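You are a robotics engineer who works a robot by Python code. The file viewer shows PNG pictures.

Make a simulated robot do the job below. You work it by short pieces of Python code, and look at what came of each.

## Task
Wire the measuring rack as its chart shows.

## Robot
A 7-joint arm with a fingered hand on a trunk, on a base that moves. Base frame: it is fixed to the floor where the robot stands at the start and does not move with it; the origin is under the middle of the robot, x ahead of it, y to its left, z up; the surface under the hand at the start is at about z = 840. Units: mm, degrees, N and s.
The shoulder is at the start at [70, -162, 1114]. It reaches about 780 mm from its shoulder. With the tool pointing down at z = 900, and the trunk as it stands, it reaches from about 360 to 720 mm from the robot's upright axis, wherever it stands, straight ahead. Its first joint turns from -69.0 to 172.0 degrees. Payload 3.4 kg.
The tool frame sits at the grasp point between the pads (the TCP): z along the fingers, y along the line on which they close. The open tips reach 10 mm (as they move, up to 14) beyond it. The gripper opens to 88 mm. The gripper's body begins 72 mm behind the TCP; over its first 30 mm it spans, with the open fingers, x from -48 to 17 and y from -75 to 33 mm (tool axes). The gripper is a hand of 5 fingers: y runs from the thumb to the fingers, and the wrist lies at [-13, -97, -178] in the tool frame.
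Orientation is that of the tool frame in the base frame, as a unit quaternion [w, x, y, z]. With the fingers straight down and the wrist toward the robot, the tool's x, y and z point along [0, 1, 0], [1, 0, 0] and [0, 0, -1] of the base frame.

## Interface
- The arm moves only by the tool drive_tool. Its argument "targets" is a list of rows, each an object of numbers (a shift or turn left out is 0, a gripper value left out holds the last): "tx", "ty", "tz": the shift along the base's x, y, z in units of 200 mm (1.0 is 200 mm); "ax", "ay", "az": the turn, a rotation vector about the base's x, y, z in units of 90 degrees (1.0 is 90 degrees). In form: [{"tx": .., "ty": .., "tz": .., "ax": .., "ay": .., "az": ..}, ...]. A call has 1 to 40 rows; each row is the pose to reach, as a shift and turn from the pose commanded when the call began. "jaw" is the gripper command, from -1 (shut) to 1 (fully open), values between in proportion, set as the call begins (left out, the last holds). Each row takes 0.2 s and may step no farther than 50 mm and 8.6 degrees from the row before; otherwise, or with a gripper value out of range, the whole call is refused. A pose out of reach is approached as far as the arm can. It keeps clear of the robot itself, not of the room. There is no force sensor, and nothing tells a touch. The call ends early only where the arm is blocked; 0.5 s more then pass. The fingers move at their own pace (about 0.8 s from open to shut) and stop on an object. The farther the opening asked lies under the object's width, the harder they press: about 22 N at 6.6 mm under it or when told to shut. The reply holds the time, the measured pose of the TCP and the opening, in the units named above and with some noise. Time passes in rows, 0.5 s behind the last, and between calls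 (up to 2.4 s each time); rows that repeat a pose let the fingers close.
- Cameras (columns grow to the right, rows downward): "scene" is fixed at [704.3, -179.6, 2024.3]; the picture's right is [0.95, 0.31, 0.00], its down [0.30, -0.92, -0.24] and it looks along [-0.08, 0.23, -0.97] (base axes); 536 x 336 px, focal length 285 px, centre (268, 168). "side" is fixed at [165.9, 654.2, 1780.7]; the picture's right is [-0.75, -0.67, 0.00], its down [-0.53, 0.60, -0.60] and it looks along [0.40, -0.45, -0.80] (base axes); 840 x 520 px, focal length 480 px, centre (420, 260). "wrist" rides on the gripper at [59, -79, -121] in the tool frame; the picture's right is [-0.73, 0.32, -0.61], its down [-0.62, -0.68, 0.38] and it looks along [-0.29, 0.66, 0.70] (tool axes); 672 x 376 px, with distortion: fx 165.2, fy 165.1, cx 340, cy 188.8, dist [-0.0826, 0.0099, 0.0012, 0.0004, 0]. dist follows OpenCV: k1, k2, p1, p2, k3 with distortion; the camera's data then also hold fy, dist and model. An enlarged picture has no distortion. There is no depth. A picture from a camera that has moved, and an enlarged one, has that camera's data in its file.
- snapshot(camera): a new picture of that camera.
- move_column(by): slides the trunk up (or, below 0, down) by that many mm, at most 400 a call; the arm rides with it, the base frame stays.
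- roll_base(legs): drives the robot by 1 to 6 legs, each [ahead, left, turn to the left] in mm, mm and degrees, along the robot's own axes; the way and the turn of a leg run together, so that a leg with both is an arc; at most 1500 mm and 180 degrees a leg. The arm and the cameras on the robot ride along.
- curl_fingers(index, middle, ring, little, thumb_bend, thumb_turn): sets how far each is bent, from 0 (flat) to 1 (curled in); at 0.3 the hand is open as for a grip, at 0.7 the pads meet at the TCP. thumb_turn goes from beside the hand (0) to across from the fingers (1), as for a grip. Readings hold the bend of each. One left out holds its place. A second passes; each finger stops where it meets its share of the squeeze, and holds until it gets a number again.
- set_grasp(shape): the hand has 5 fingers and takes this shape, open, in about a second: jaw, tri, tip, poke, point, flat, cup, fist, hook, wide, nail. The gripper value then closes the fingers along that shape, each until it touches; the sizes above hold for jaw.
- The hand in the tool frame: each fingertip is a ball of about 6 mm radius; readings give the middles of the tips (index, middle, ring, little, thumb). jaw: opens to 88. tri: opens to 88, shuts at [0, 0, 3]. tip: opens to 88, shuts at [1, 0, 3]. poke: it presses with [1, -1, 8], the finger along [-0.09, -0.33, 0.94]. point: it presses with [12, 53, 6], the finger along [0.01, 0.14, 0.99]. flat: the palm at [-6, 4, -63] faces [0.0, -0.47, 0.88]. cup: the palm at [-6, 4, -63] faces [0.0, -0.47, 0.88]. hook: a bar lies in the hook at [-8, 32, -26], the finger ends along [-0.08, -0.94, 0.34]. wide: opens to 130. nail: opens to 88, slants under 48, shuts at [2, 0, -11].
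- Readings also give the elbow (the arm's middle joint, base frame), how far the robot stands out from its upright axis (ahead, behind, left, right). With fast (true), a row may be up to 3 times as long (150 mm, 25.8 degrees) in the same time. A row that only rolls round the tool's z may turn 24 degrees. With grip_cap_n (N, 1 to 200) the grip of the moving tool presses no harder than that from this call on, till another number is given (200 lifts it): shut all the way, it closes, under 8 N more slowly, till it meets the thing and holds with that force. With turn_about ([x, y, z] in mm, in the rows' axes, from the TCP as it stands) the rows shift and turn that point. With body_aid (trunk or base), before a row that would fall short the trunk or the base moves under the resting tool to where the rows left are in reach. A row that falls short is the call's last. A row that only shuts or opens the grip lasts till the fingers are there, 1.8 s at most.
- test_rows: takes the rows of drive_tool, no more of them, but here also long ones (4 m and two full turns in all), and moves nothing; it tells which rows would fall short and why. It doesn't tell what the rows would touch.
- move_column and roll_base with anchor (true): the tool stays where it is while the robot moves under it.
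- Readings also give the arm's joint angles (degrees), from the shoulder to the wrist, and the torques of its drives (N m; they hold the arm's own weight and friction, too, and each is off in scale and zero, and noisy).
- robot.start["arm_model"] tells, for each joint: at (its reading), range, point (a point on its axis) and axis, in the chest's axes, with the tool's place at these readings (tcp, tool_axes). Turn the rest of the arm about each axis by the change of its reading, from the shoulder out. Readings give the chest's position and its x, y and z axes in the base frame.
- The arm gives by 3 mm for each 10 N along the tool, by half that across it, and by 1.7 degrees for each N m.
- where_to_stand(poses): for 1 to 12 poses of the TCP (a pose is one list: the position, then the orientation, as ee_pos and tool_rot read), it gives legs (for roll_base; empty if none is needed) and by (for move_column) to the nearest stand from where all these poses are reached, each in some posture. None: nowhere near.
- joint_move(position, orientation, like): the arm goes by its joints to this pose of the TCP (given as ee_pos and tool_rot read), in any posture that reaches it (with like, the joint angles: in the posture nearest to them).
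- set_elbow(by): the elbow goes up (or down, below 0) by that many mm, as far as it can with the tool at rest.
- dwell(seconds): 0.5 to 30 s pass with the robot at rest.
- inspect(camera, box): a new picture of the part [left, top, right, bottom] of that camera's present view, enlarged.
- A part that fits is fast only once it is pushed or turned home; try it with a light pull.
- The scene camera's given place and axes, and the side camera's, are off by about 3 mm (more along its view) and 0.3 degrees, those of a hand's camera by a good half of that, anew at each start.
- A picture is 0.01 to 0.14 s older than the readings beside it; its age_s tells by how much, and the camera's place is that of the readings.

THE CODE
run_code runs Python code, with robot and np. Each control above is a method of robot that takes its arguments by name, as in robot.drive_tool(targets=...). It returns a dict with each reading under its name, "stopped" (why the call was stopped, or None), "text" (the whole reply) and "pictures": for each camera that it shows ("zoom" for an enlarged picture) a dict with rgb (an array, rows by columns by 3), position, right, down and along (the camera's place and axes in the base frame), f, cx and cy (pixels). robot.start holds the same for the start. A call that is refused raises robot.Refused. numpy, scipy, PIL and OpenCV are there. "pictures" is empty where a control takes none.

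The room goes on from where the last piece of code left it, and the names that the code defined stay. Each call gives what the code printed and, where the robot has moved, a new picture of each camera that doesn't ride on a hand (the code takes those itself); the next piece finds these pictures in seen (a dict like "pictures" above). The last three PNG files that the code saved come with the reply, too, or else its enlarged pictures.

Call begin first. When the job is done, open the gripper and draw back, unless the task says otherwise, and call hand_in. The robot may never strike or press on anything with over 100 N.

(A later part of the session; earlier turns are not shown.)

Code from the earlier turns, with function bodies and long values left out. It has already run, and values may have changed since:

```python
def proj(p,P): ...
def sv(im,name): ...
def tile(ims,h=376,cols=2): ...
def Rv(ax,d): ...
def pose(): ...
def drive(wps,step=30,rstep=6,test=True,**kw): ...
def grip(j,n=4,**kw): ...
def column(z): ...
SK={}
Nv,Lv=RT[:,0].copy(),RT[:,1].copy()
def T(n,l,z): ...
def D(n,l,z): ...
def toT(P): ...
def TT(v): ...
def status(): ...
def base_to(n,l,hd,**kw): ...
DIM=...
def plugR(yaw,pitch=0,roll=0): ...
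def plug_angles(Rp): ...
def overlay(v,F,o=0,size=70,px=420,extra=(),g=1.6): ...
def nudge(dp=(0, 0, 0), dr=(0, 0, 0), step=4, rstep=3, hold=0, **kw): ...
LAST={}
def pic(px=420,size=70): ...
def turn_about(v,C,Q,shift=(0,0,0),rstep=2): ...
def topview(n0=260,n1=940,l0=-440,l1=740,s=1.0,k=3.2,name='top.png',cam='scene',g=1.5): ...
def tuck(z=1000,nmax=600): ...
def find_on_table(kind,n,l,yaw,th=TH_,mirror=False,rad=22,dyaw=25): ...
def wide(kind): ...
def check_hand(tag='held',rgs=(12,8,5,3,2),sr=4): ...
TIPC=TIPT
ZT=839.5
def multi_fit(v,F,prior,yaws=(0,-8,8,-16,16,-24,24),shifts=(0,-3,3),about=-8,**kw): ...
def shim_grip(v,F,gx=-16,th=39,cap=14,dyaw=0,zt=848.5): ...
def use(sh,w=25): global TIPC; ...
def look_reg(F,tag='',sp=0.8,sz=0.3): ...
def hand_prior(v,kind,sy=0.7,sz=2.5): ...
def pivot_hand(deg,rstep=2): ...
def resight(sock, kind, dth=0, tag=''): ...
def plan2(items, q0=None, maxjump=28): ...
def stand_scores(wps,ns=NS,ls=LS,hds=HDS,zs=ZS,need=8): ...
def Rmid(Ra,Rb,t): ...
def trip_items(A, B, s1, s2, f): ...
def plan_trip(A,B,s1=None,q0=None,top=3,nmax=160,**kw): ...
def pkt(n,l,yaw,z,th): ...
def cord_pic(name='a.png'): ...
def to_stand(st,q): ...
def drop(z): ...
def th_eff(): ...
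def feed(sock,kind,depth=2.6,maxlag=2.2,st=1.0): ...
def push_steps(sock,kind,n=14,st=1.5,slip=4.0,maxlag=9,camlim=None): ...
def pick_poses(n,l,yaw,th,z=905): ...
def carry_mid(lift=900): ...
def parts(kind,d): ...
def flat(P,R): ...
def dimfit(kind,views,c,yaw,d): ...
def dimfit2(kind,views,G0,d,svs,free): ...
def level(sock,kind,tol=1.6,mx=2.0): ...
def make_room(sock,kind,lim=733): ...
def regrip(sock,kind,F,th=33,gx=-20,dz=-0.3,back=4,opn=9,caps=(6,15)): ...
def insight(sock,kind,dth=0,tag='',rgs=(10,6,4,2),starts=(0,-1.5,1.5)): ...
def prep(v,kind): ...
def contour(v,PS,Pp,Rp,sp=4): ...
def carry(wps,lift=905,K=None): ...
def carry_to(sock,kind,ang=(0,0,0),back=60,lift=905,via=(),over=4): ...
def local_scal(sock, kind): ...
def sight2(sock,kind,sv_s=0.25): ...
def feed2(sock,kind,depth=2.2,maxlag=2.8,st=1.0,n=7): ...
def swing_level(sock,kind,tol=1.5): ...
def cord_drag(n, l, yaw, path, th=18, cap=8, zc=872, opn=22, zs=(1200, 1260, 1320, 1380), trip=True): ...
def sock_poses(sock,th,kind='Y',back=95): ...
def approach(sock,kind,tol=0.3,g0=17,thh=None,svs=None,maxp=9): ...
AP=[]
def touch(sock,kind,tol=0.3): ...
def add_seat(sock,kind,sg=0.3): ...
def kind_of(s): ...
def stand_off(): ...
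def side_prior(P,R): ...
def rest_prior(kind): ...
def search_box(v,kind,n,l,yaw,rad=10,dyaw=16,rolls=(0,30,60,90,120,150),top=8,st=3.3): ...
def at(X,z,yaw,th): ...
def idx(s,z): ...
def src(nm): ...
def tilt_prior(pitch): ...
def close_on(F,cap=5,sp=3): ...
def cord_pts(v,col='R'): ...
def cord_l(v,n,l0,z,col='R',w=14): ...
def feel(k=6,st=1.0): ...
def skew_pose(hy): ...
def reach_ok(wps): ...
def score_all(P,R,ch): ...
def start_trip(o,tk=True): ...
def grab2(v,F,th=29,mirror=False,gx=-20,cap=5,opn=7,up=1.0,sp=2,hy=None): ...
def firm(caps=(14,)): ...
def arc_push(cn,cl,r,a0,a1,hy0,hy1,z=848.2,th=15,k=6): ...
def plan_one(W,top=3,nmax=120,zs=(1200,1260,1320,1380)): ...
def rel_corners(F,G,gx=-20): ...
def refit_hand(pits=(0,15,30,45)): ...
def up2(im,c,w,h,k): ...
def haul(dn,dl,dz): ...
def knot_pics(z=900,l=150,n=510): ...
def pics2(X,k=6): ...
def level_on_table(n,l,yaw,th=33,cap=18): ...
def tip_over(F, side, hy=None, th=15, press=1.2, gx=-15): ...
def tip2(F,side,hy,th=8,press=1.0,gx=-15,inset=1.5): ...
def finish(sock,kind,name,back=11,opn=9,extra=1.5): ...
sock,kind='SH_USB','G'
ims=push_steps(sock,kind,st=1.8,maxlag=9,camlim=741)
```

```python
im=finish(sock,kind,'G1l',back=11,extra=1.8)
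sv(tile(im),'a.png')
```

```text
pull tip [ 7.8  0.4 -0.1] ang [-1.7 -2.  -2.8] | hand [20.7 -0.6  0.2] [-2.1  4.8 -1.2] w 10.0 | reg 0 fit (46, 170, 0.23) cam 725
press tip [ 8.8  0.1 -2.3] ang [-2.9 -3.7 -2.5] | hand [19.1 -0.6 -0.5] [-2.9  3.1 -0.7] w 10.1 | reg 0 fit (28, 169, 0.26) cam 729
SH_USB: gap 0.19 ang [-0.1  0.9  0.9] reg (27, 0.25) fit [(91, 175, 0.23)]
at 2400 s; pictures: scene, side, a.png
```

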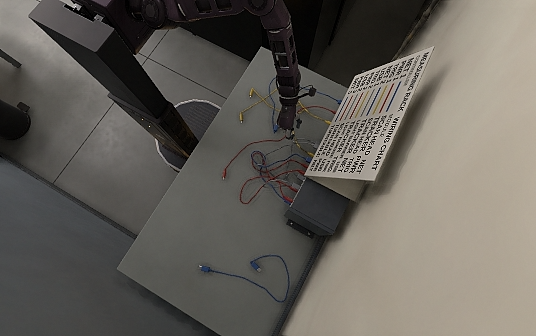

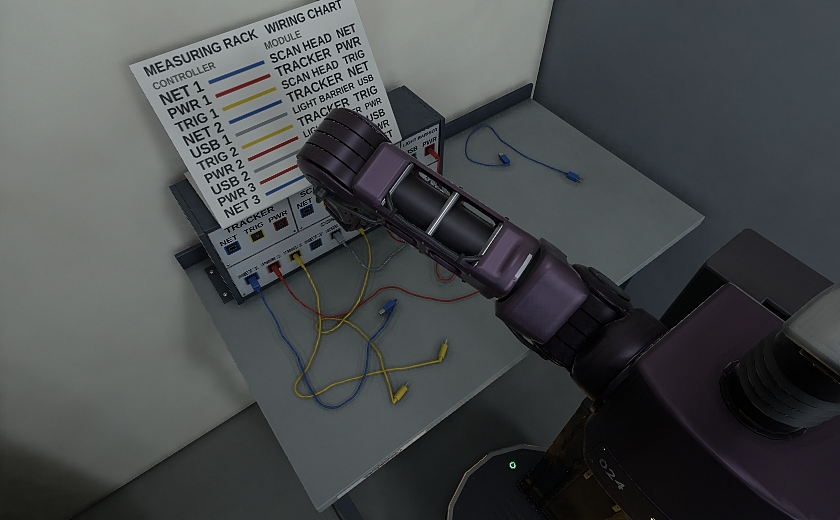

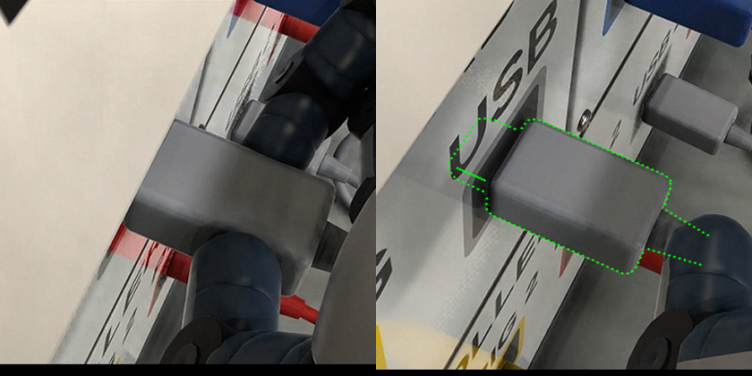

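```python
for nm in ['stand_off','plan_trip','start_trip','carry_to','pick_poses','sock_poses','find_on_table','pkt','carry','firm','lay_down','touch','feed2','level','make_room','tip2','search_box']:
    try: src(nm)
    except Exception as e: print(nm,e)
status()
```

```text
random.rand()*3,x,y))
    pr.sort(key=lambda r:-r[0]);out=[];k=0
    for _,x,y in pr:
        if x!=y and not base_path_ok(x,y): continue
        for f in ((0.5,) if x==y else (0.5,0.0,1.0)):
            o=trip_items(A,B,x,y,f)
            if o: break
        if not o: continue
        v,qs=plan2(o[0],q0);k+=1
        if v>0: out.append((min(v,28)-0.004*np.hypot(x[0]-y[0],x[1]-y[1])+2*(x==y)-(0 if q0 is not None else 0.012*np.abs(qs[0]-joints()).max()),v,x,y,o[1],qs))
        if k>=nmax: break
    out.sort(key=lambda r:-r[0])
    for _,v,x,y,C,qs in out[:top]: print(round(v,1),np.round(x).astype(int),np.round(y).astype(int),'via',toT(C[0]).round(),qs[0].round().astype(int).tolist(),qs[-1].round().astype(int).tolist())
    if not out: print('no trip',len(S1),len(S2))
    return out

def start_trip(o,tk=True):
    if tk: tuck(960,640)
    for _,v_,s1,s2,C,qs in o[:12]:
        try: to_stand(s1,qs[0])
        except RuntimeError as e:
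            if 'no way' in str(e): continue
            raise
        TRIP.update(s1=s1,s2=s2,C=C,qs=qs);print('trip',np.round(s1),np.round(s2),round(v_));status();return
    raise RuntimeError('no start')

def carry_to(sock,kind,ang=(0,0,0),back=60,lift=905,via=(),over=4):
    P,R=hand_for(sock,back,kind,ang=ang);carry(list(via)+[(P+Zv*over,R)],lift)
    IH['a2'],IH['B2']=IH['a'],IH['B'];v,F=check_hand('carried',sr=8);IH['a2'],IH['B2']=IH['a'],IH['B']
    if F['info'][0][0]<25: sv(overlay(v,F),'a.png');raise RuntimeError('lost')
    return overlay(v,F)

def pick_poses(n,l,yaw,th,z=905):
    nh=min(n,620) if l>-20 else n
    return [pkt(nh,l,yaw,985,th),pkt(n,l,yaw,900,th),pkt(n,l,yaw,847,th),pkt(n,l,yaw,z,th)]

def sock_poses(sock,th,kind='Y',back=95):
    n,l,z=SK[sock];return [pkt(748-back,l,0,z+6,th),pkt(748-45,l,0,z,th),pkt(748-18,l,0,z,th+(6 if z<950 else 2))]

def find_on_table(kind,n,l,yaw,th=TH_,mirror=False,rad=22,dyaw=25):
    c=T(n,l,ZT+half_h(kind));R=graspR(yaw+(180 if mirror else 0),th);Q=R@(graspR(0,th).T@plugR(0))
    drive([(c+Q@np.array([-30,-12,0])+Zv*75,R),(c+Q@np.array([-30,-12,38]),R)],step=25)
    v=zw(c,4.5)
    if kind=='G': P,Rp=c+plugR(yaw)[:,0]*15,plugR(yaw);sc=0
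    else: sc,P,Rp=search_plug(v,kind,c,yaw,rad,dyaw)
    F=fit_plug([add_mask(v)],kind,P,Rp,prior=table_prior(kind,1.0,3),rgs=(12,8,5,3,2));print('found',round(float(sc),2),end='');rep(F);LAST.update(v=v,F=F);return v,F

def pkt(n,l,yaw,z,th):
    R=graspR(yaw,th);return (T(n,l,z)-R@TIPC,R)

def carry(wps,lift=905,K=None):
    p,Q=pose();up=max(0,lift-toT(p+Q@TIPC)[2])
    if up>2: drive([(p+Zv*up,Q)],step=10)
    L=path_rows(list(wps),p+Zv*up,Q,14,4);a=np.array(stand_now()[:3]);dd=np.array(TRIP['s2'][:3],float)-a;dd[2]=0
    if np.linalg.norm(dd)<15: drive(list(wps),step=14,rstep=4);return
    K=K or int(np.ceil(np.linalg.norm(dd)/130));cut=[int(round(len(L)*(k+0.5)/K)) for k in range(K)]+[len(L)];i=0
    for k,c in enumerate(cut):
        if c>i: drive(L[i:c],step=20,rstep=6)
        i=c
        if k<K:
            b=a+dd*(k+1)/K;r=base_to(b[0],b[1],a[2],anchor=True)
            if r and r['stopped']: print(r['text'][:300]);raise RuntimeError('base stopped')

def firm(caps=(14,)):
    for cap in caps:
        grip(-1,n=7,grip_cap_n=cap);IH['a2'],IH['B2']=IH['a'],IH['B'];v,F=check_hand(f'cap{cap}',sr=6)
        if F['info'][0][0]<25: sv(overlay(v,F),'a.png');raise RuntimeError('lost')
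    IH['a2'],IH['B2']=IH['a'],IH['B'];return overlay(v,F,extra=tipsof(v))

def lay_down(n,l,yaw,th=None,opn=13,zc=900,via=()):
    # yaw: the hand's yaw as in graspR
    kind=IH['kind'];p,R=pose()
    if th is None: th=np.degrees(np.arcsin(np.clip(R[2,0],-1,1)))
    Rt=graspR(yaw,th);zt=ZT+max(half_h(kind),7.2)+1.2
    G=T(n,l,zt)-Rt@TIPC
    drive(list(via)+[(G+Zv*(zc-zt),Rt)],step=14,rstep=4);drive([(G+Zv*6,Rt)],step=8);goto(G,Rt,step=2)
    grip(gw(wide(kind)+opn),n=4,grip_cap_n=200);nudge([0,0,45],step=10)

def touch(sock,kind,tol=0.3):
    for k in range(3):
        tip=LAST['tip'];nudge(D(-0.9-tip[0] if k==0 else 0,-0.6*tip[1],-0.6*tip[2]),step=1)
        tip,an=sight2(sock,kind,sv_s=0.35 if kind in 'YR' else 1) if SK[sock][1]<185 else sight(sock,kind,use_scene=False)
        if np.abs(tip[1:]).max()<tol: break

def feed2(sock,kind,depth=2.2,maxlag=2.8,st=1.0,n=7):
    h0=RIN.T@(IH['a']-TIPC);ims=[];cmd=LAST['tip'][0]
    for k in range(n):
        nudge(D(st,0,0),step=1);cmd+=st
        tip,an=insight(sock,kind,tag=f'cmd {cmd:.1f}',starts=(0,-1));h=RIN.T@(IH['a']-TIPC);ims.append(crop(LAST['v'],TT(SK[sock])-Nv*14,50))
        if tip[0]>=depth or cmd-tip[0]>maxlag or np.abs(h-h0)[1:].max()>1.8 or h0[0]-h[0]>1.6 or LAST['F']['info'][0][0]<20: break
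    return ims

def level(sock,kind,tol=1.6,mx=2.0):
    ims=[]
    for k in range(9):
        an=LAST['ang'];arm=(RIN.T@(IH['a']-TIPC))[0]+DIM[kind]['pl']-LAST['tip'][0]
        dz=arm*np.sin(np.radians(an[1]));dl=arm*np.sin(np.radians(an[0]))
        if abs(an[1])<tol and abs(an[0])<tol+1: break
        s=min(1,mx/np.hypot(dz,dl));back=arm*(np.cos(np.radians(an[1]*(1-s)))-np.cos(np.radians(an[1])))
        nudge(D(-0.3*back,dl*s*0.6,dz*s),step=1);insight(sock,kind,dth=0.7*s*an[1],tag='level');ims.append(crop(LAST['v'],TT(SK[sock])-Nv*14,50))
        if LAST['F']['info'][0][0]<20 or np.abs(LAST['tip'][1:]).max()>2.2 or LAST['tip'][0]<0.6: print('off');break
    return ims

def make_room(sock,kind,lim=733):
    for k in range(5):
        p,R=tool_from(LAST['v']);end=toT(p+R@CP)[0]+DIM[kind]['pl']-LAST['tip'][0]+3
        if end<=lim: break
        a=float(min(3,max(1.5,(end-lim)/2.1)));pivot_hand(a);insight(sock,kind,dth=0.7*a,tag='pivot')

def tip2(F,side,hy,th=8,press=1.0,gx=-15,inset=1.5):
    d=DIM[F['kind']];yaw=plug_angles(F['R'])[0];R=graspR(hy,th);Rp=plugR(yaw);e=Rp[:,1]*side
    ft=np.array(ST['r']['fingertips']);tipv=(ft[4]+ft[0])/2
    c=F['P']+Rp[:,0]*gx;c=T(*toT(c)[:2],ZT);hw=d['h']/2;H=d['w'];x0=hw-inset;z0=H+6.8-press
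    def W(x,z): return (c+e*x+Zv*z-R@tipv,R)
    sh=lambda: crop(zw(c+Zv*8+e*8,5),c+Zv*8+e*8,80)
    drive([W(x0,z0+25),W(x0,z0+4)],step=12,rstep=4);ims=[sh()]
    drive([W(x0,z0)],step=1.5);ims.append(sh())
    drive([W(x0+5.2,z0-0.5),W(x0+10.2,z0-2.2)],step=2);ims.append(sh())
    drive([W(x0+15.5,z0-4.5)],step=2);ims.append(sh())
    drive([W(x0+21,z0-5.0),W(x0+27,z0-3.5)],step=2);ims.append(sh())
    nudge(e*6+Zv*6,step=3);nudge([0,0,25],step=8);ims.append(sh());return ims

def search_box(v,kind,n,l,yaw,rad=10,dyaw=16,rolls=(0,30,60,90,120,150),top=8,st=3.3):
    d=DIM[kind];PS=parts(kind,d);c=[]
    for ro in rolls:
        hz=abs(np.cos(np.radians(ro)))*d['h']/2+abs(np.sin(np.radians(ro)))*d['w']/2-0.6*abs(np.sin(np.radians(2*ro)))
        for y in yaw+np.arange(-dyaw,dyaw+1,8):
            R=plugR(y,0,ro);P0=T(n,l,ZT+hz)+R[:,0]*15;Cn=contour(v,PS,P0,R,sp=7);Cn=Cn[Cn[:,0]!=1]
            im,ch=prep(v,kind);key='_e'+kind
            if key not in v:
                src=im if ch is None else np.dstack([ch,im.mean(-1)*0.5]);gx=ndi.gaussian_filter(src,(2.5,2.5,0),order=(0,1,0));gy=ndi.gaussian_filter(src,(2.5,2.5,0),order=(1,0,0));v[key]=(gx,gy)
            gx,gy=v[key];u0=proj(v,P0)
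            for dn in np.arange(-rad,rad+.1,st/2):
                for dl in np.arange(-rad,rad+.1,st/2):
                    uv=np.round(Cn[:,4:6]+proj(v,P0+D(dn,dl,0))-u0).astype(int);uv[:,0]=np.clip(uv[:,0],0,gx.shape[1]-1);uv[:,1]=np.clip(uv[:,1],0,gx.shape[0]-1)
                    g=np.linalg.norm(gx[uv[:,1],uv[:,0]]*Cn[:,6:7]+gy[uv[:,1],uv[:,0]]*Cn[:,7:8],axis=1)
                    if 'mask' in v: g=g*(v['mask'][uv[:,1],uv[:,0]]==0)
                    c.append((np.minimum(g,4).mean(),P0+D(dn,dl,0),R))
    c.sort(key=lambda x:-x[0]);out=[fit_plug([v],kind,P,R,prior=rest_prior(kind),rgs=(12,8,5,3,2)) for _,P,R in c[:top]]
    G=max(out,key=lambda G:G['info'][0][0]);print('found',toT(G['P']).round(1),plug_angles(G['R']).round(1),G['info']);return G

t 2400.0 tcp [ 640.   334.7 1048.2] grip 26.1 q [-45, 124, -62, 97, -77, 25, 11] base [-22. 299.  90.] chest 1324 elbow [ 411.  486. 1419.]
at 2400 s; pictures: none, as the robot has not moved
```

```python
column(1400); base_to(-250,620,90); topview(270,930,-400,720,s=1.0,k=3.5,name='b.png'); status()
```

```text
t 2404.4 tcp [ 413.6  652.5 1124. ] grip 26.1 q [-45, 124, -62, 97, -77, 24, 10] base [-246.  620.   90.] chest 1401 elbow [ 187.  803. 1498.]
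at 2404 s; pictures: scene, side, b.png
```

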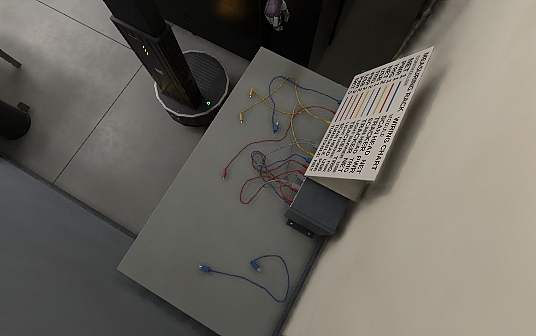

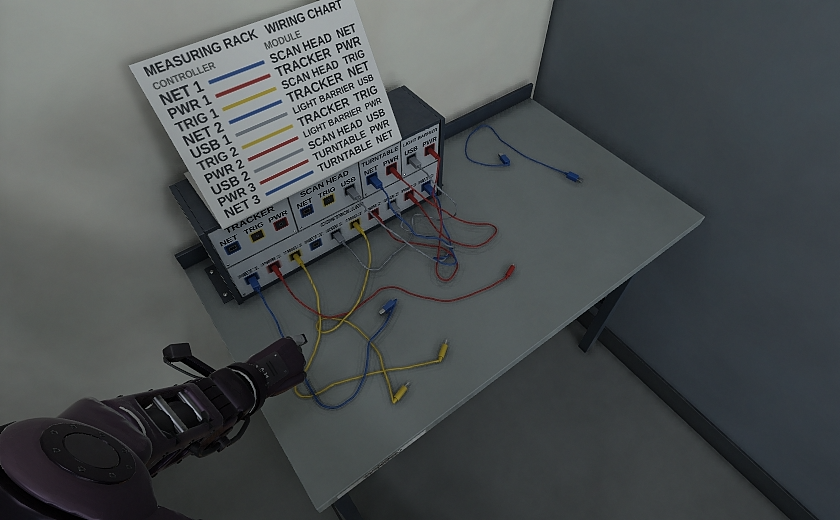

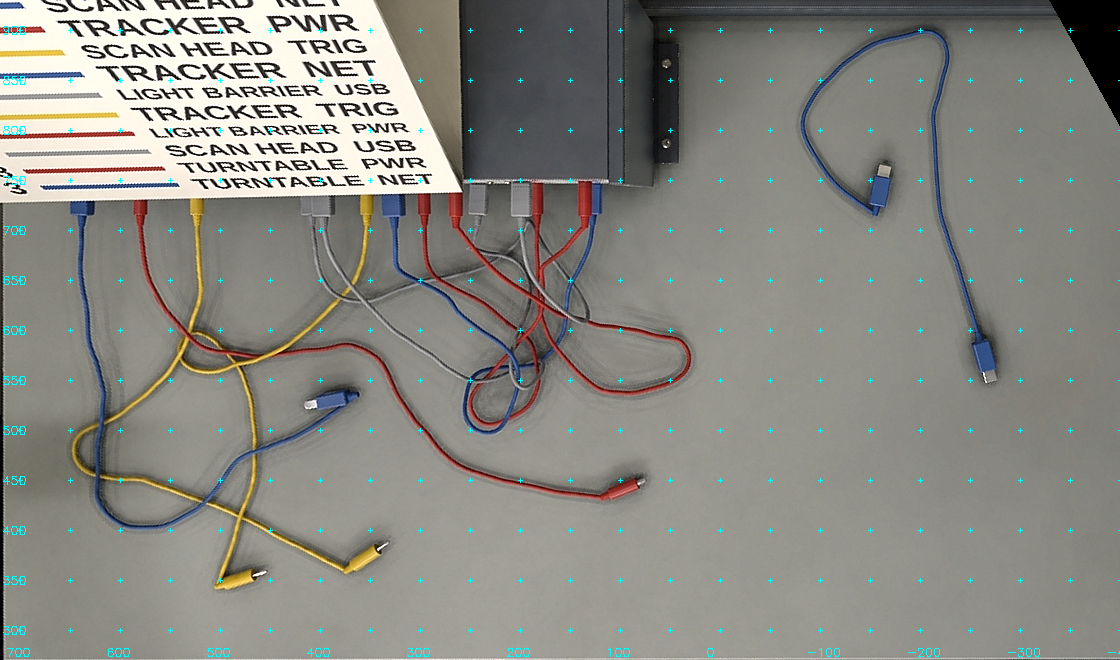

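```python
use('nail',27)
sock,kind='NET2','B'
A=pick_poses(740,-166,-10,28);B=sock_poses(sock,27)
o=plan_trip(A,B,nmax=100,zs=(1140,1200,1260,1320,1380))
src('base_path_ok');src('base_to');src('tuck');src('to_stand')
```

```text
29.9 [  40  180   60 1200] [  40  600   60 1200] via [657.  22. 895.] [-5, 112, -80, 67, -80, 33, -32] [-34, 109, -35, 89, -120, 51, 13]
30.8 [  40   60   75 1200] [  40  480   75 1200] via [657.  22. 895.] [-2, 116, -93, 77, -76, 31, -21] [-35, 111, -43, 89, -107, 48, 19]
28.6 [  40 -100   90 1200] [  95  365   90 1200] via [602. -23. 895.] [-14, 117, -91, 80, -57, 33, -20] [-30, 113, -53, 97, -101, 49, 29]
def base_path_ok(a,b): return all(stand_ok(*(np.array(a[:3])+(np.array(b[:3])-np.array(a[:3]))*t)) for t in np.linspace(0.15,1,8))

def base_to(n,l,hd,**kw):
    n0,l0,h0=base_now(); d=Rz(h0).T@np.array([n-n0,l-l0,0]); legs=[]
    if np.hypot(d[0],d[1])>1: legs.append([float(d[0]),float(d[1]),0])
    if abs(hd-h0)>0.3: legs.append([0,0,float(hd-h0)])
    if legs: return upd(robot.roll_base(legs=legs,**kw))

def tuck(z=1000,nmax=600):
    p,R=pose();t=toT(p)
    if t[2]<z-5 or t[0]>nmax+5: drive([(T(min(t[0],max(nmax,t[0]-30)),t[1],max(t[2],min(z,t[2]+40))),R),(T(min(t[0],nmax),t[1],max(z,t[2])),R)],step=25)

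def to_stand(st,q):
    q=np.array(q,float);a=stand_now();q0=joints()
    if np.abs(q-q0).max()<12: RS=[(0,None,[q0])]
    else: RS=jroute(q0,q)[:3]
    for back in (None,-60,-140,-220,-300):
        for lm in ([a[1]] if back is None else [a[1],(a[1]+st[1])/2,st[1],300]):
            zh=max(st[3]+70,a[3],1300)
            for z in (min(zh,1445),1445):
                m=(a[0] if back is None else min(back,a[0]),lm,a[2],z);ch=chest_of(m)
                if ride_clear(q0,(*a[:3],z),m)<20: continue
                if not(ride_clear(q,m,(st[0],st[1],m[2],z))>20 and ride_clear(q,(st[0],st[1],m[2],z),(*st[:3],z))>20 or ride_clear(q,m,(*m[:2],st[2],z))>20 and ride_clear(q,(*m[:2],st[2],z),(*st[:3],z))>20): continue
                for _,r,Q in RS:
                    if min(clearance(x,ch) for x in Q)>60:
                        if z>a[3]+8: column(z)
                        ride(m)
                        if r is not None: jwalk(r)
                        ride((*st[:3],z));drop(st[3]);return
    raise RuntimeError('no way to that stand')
at 2405 s; pictures: scene, side
```

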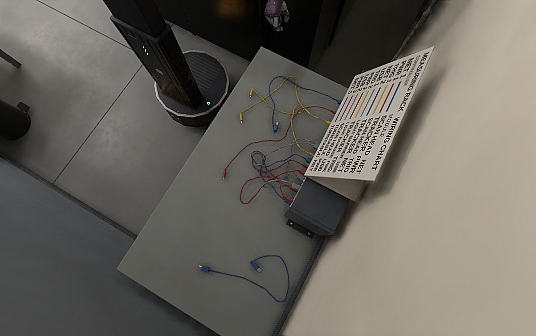

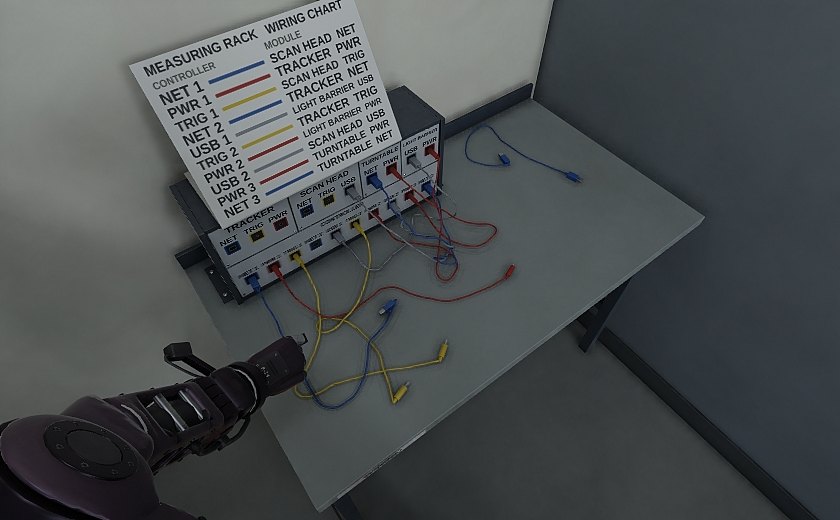

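```python
start_trip(o[1:])
v,F=find_on_table('B',740,-166,-10,th=29)
sv(overlay(v,F),'a.png')
```

```text
trip [  40   60   75 1200] [  40  480   75 1200] 31
t 2415.1 tcp [ 738.  -178.8  973.2] grip 26.1 q [-4, 116, -93, 78, -74, 30, -21] base [32. 52. 74.] chest 1201 elbow [ 491.    7. 1314.]
found 0.79 [ 753.27 -163.16  845.07] [-12.3  -1.6   0.9] [(172, 198, 0.1)]
at 2417 s; pictures: scene, side, a.png
```

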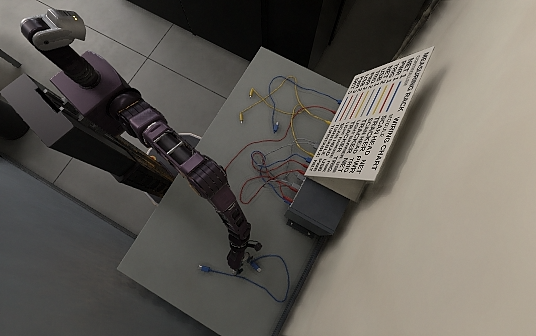

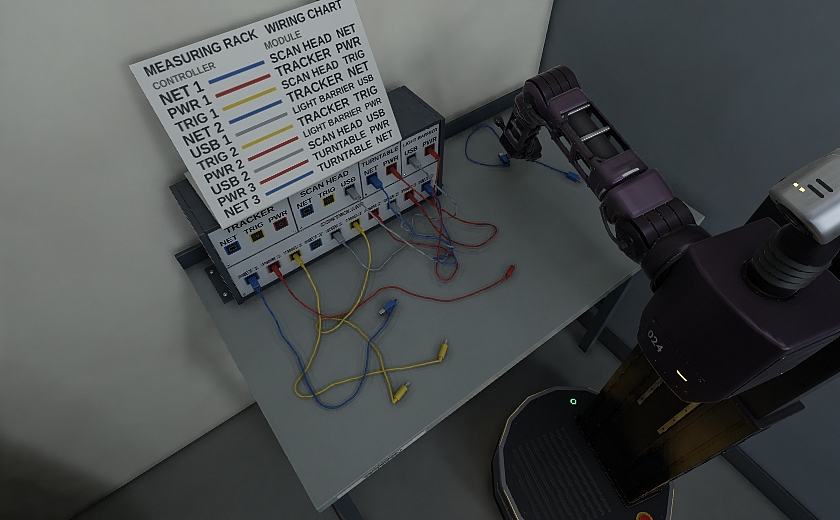

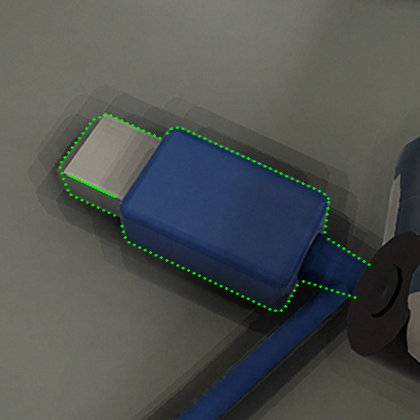

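```python
from PIL import Image, ImageDraw
def plugmap(v,F,half=45,s=6,z=None,g=2.0):
    yaw=plug_angles(F['R'])[0];Rp=plugR(yaw);c=F['P']-Rp[:,0]*15;c=T(*toT(c)[:2],ZT+2 if z is None else z)
    N=int(2*half*s);u=(np.arange(N)-N/2)/s;X,Y=np.meshgrid(-u,-u,indexing='ij')
    P=c+X[...,None]*Rp[:,0]+Y[...,None]*Rp[:,1];uv=proj(v,P.reshape(-1,3)).reshape(N,N,2).astype(np.float32)
    import cv2
    im=cv2.remap(np.asarray(v['rgb']).astype(np.uint8),uv[...,0],uv[...,1],cv2.INTER_LINEAR);im=np.clip(im*g,0,255).astype(np.uint8)
    I=Image.fromarray(im);d=ImageDraw.Draw(I);dd=DIM[F['kind']]
    def px(x,y): return (N/2-y*s,N/2-(x+15)*s)
    for x in range(-50,25,10):
        for y in range(-40,41,10):
            a=px(x,y);d.ellipse([a[0]-1.5,a[1]-1.5,a[0]+1.5,a[1]+1.5],fill=(0,255,255))
        d.text((2,px(x,0)[1]-5),str(x),fill=(0,255,255))
    for y in range(-40,41,10): d.text((px(0,y)[0]-6,N-12),str(y),fill=(0,255,255))
    return np.array(I)
print(DIM['B'],wide('B'))
sv(plugmap(v,F),'a.png')
```

```text
{'L': 29.869444862951298, 'w': 16.80323692636367, 'h': 13.62380677740436, 'c': 1.7223082394237275, 'f': 1.6723082822554685, 'pw': 11.920082445495666, 'ph': 8.054780976797023, 'pl': 13.0218444824429, 'rl': 10.6, 'r1': 3.9, 'r2': 2.6, 'k': 1.3389011933947454, 'kl': 1.952106782418891} 16.80323692636367
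at 2417 s; pictures: a.png
```

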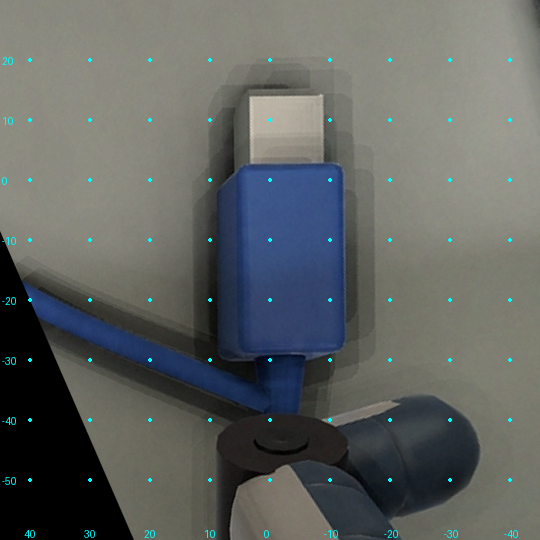

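```python
r_=grab2(v,F,th=30,gx=-19.5,up=0.4)
im=firm((15,))
sv(im,'a.png')
```

```text
over axis from tips [18.5  0.1 -4.5] plug [ 755.2 -162.3  846. ] [-12.3  -1.2   0.8] dyaw 0.1 w 23.9 [(116, 192, 0.09)]
at axis from tips [20.5  0.2 -1.2] plug [ 755.1 -163.5  846.8] [-10.3   1.8   0.8] dyaw 2.0 w 23.7 [(119, 193, 0.11)]
shut axis from tips [21.1 -0.  -0.9] plug [ 754.9 -162.9  845.9] [-7.8  1.2  2.3] dyaw 4.5 w 12.1 [(114, 191, 0.12)]
held axis from tips [20.9 -0.  -1.1] plug [ 755.7 -163.5  854.7] [-9.2  1.1  2.8] dyaw 3.2 w 11.7 [(109, 192, 0.12)]
cap15 axis from tips [21.   0.1 -1.2] plug [ 755.8 -163.4  854.7] [-9.1  0.8  3.2] dyaw 3.2 w 10.7 [(110, 192, 0.17)]
at 2426 s; pictures: scene, side, a.png
```

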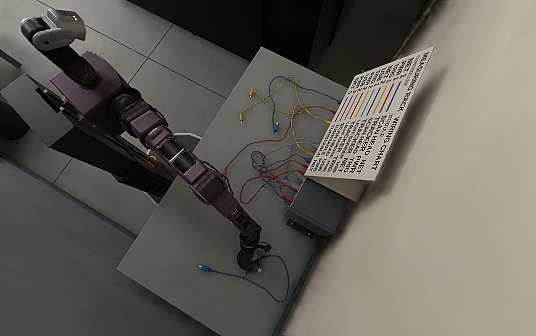

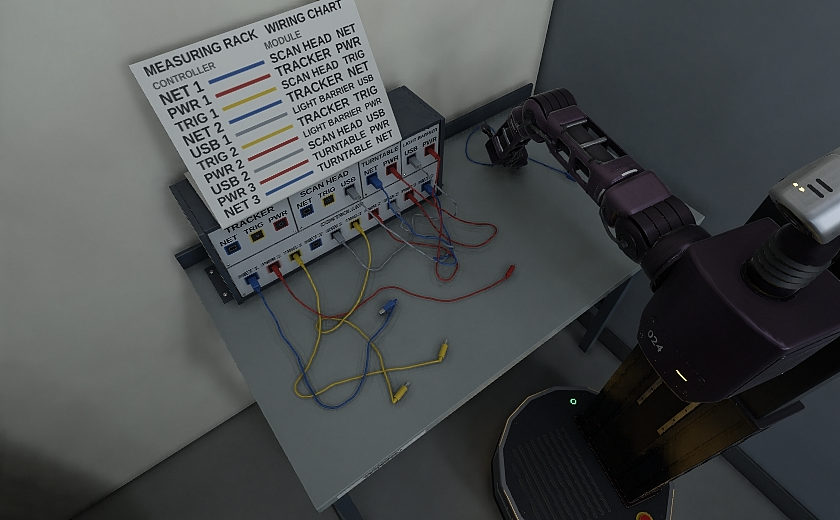

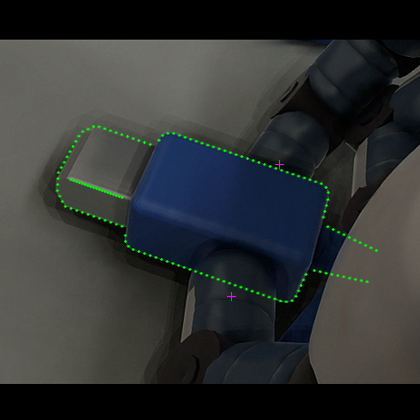

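```python
drive([pkt(735,-163,-10,900,30),pkt(700,-163,-8,960,30),pkt(632,-163,-5,990,30)],step=14,rstep=4)
base_to(-240,52,75);status()
base_to(-240,560,75);status()
v,F=check_hand('drag',sr=8)
p,R=pose();t=toT(p+R@TIPC);drive([pkt(t[0],520,0,990,30)],step=12,rstep=4);status()
topview(270,930,-400,720,s=1.0,k=3.5,name='b.png')
```

```text
t 2431.5 tcp [ 364.8 -159.8  980.9] grip 10.7 q [-4, 128, -98, 112, -131, 28, 36] base [-243.   48.   76.] chest 1201 elbow [ 188.   19. 1367.]
t 2434.7 tcp [367.5 352.4 979. ] grip 10.7 q [-4, 128, -98, 112, -131, 28, 36] base [-238.  558.   75.] chest 1202 elbow [ 193.  531. 1366.]
drag axis from tips [21.1  0.  -1.1] plug [384.8 351.5 988.7] [-2.  -0.5  3.1] dyaw 2.3 w 10.7 [(93, 192, 0.07)]
t 2438.0 tcp [364.9 521.2 981.5] grip 10.7 q [-16, 132, -62, 120, -110, 46, 28] base [-238.  558.   75.] chest 1202 elbow [ 189.  591. 1379.]
at 2438 s; pictures: scene, side, b.png
```

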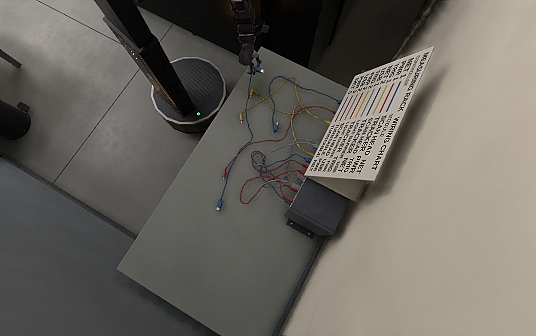

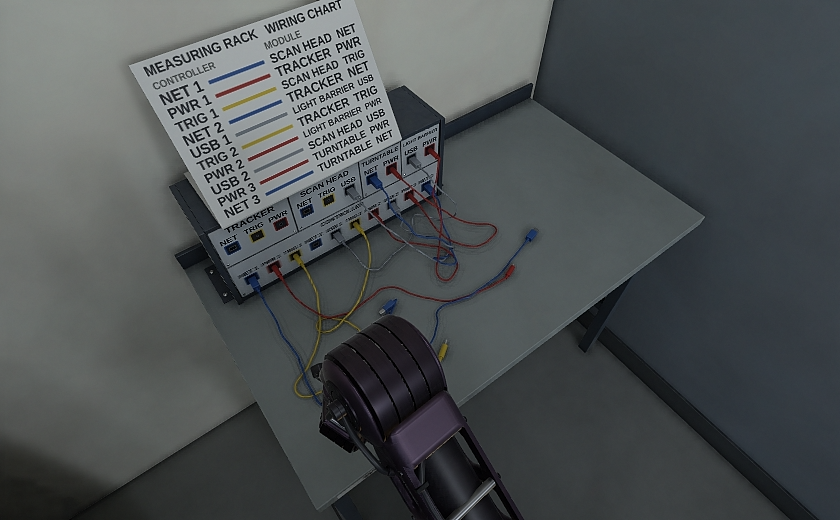

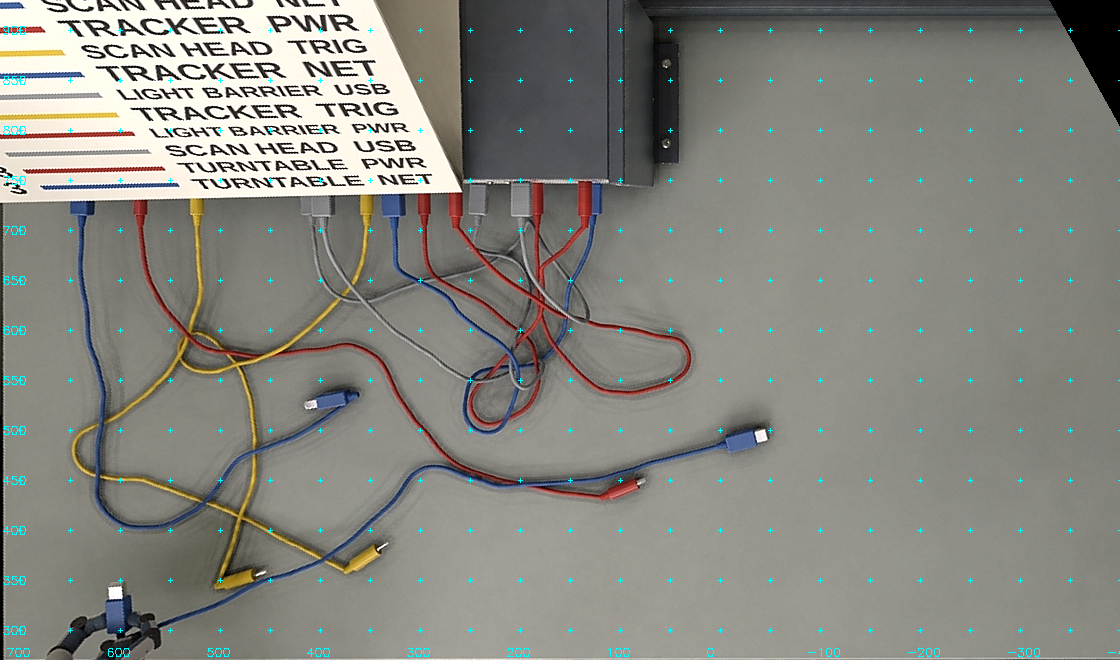

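```python
base_to(30,480,75);status()
im=carry_to(sock,kind,via=[pkt(655,443,0,950,29)],back=60,lift=905)
tip=approach(sock,kind,thh=29,tol=0.25,maxp=2.5)
sv(tile(AP+pic()),'a.png')
```

```text
t 2440.8 tcp [634.3 439.5 980.4] grip 10.7 q [-16, 132, -62, 120, -110, 47, 28] base [ 30. 486.  75.] chest 1203 elbow [ 458.  509. 1383.]
carried axis from tips [21.1  0.1 -1.2] plug [673.9 442.9 902.2] [ 0.3  0.9 -0.1] dyaw 2.6 w 10.7 [(123, 192, 0.18)]
tip [-16.57   0.53   0.04] ang [0.7 0.8 0.3] | hand [21.1  1.   0.7] w 10.7 | reg (26, 0.14) fit [(120, 192, 0.16), (58, 136, 0.12)] ds [-0.4  0.3  0.1]
tip [-16.92  -0.07   0.23] ang [-0.3  0.4  0.1] | hand [21.1  1.   0.7] w 10.7 | reg (26, 0.16) fit [(128, 192, 0.12), (63, 136, 0.1)] ds [-0.6  0.2  0.1]
 tip [-3.91  0.1   0.14] ang [-0.1 -0.6 -0.3] | hand [21.2  0.9  0.6] [2.8 5.7 2.8] w 10.7 | reg (16, 0.13) fit [(125, 192, 0.17)]
cam n 712.2 th_eff 29.3
at 2446 s; pictures: scene, side, a.png
```

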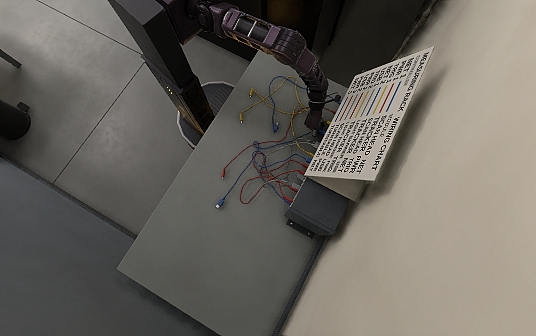

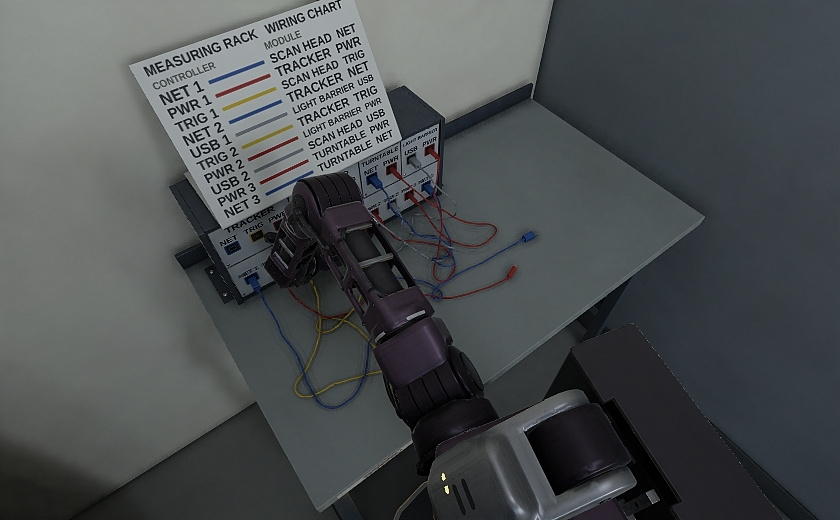

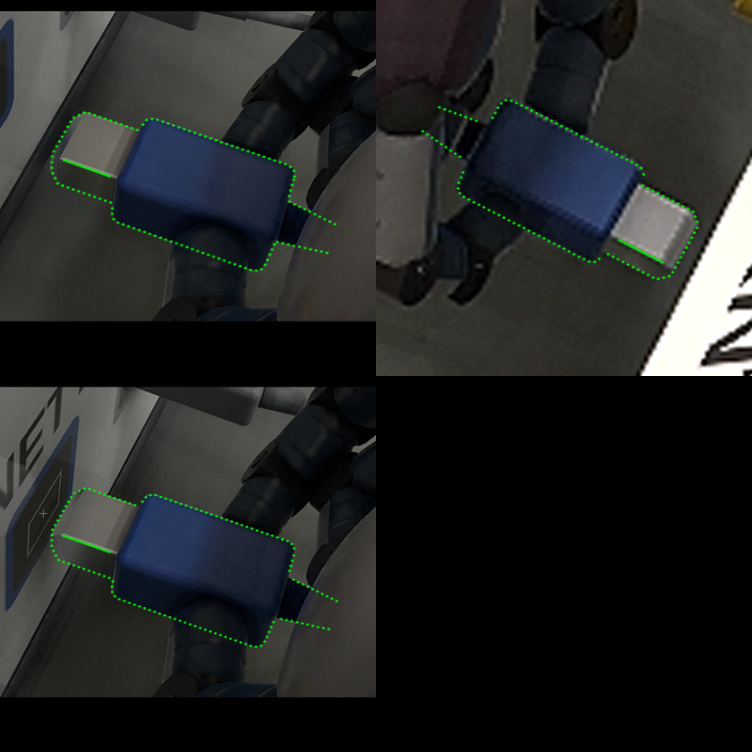

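```python
touch(sock,kind)
ims=feed2(sock,kind,depth=3.5,maxlag=3)
sv(tile(ims[-2:]+pic()),'a.png')
```

```text
tip [-0.36 -0.06 -0.16] ang [ 0.2 -0.3 -0.1] | hand [21.1  1.   0.7] [3.1 6.1 2.9] w 10.7 | reg (12, 0.13) fit [(105, 192, 0.12)]
cmd 0.6 tip [ 0.4  0.3 -0.1] ang [ 0.4  0.  -0.2] | hand [21.1  1.1  0.8] [3.3 6.5 2.9] w 10.7 | reg 13 fit (98, 191, 0.12) cam 717
cmd 1.6 tip [ 1.6 -0.  -0.3] ang [ 0.5 -0.8  0. ] | hand [21.2  1.1  0.6] [3.4 5.7 3. ] w 10.7 | reg 12 fit (91, 191, 0.11) cam 718
cmd 2.6 tip [ 2.  -0.  -0.1] ang [ 0.9  0.6 -0.2] | hand [20.9  1.3  1.1] [3.8 7.1 2.8] w 10.7 | reg 12 fit (93, 191, 0.1) cam 719
cmd 3.6 tip [ 2.9 -0.  -0.3] ang [ 1.2 -0.  -0.1] | hand [20.6  1.2  0.7] [4.1 6.5 2.8] w 10.8 | reg 12 fit (82, 190, 0.11) cam 720
cmd 4.6 tip [ 3.3  0.2 -0.3] ang [ 0.7 -0.6 -0.4] | hand [20.7  0.8  0.4] [3.6 5.9 2.5] w 10.1 | reg 12 fit (77, 191, 0.13) cam 720
cmd 5.6 tip [ 3.9  0.1 -0.2] ang [0.4 0.3 0.2] | hand [20.2  0.8  0.7] [3.2 6.8 3.2] w 10.1 | reg 13 fit (70, 191, 0.18) cam 721
at 2452 s; pictures: scene, side, a.png
```

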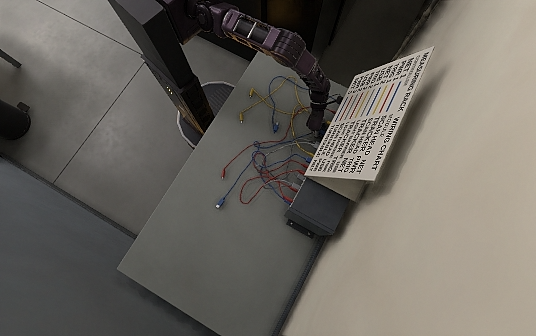

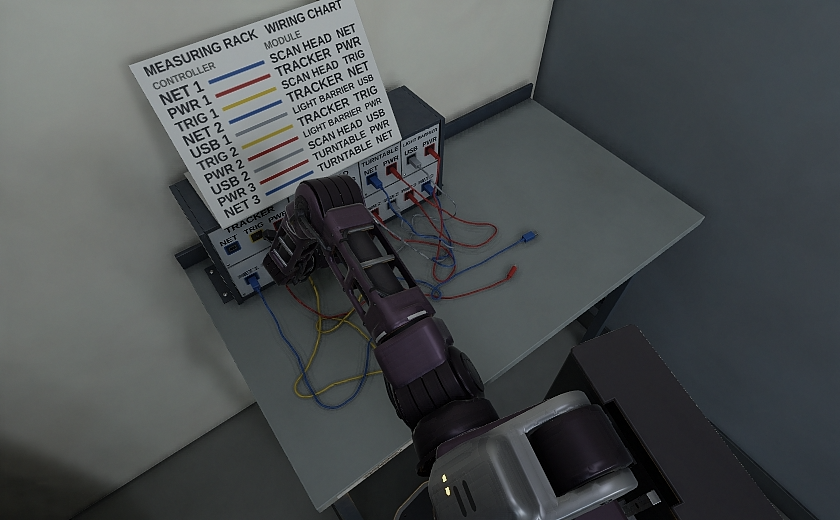

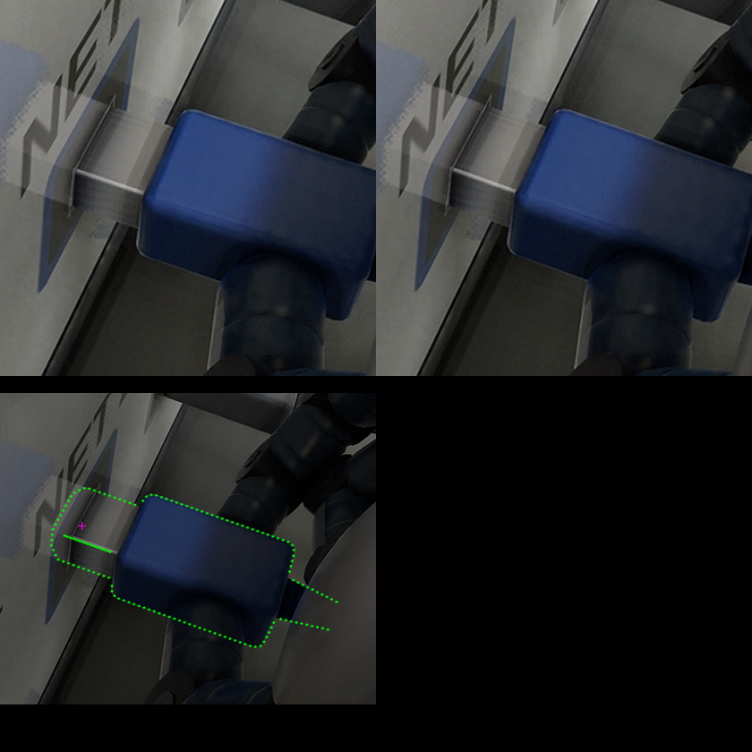

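```python
grip(-1,n=6,grip_cap_n=21); insight(sock,kind)
make_room(sock,kind,lim=730)
ims=push_steps(sock,kind,st=2,maxlag=10)
sv(tile(ims[-2:]+pic()),'a.png')
```

```text
tip [ 4.   0.  -0.2] ang [0.3 0.3 0.2] | hand [20.2  0.8  0.8] [3.2 6.7 3.2] w 10.1 | reg 12 fit (70, 191, 0.15) cam 721
pivot tip [ 4.2  0.  -0.2] ang [ 0.6 -0.5 -0. ] | hand [20.4  0.9 -0. ] [3.6 4.2 3. ] w 10.1 | reg 13 fit (71, 192, 0.16) cam 718
+2.0 tip [ 5.7  0.  -0.2] ang [-0.2 -0.1  0.3] | hand [20.4  0.8  0.4] [2.8 4.5 3.3] w 10.1 | reg 13 fit (67, 193, 0.14) cam 719
+4.0 tip [ 6.7  0.  -0.2] ang [ 0.8 -0.6 -0.1] | hand [20.3  1.   0. ] [3.8 4.1 2.9] w 10.0 | reg 12 fit (67, 193, 0.14) cam 720
+6.0 tip [ 7.8  0.1 -0.2] ang [ 1.5 -0.9  0.4] | hand [19.4  1.1 -0.3] [4.6 3.7 3.3] w 10.1 | reg 10 fit (52, 192, 0.16) cam 722
+8.0 tip [ 8.4  0.2 -0.1] ang [ 2.9 -0.6  1.3] | hand [18.8  1.2 -0.2] [6.  4.1 4.1] w 10.1 | reg 8 fit (47, 192, 0.15) cam 723
+10.0 tip [ 9.1  0.1 -0.2] ang [ 1.7 -1.6  1.5] | hand [18.8  0.8 -0.1] [4.8 3.2 4.4] w 10.3 | reg 10 fit (45, 191, 0.13) cam 724
+12.0 tip [12.7 -0.  -0.1] ang [ 0.9 -0.4  1.9] | hand [19.   0.6  0.6] [4.  4.3 4.8] w 10.3 | reg 6 fit (34, 193, 0.07) cam 727
at 2459 s; pictures: scene, side, a.png
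```

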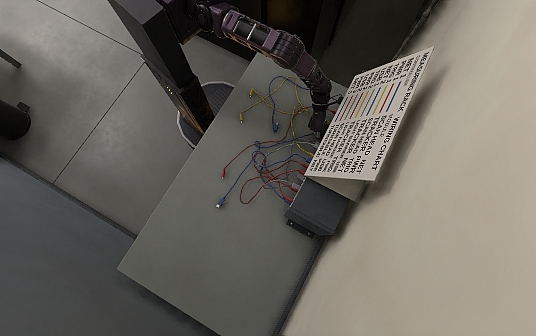

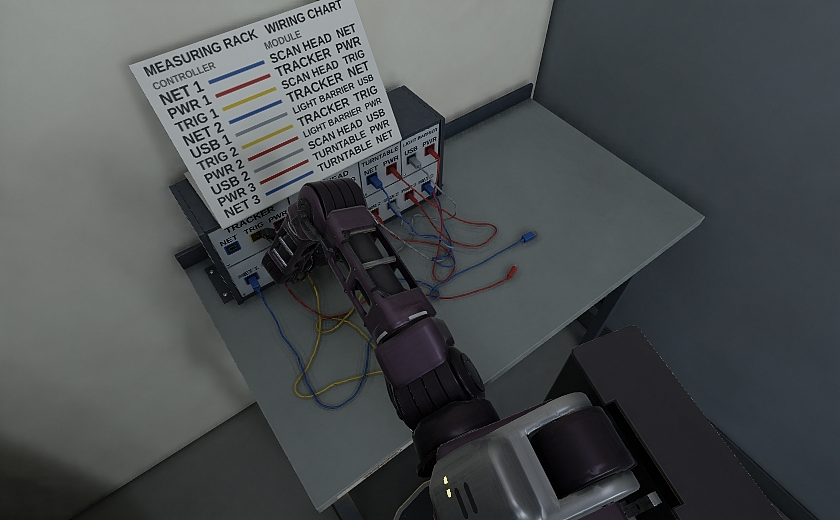

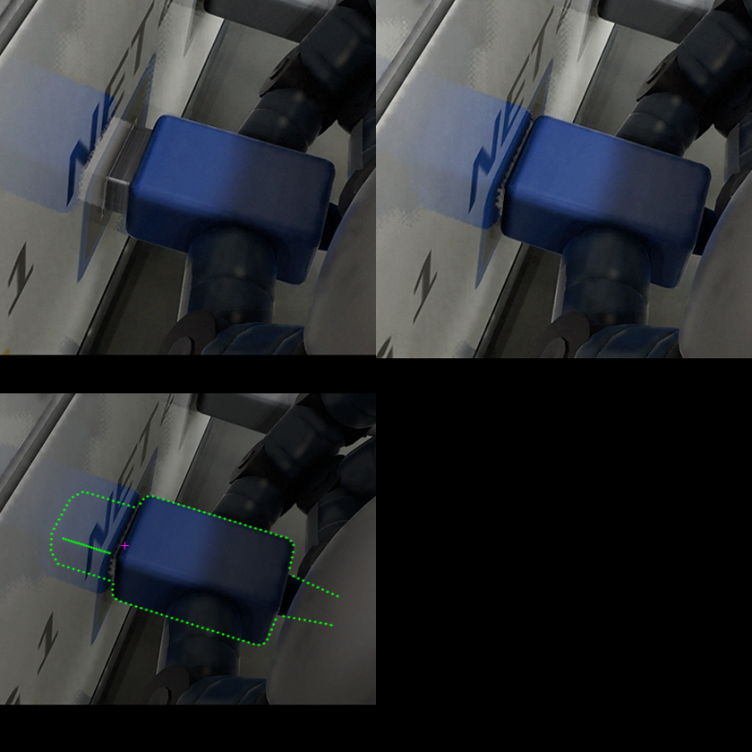

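```python
im=finish(sock,kind,'B3l',back=11,extra=2.5)
sv(tile(im),'a.png')
tuck(1000,600);column(1400); base_to(-250,620,90); topview(270,930,-400,720,s=1.0,k=3.5,name='b.png'); status()
```

```text
pull tip [12.9 -0.2  0.1] ang [-1.2  0.6  1.7] | hand [21.6  0.3  1.4] [1.5 5.  4.9] w 10.0 | reg 10 fit (47, 191, 0.1) cam 724
press tip [12.9 -0.5 -0.5] ang [-1.  -1.2  2.9] | hand [20.   0.7  0.4] [2.  3.3 6. ] w 9.9 | reg 7 fit (43, 194, 0.17) cam 727
NET2: gap 0.14 ang [-0.1  0.1  0.5] reg (28, 0.11) fit [(100, 197, 0.09)]
t 2476.3 tcp [ 314.8  722.9 1198.4] grip 26.3 q [-15, 136, -60, 128, -106, 53, 31] base [-253.  620.   90.] chest 1400 elbow [ 144.  758. 1593.]
at 2476 s; pictures: scene, side, a.png, b.png
```

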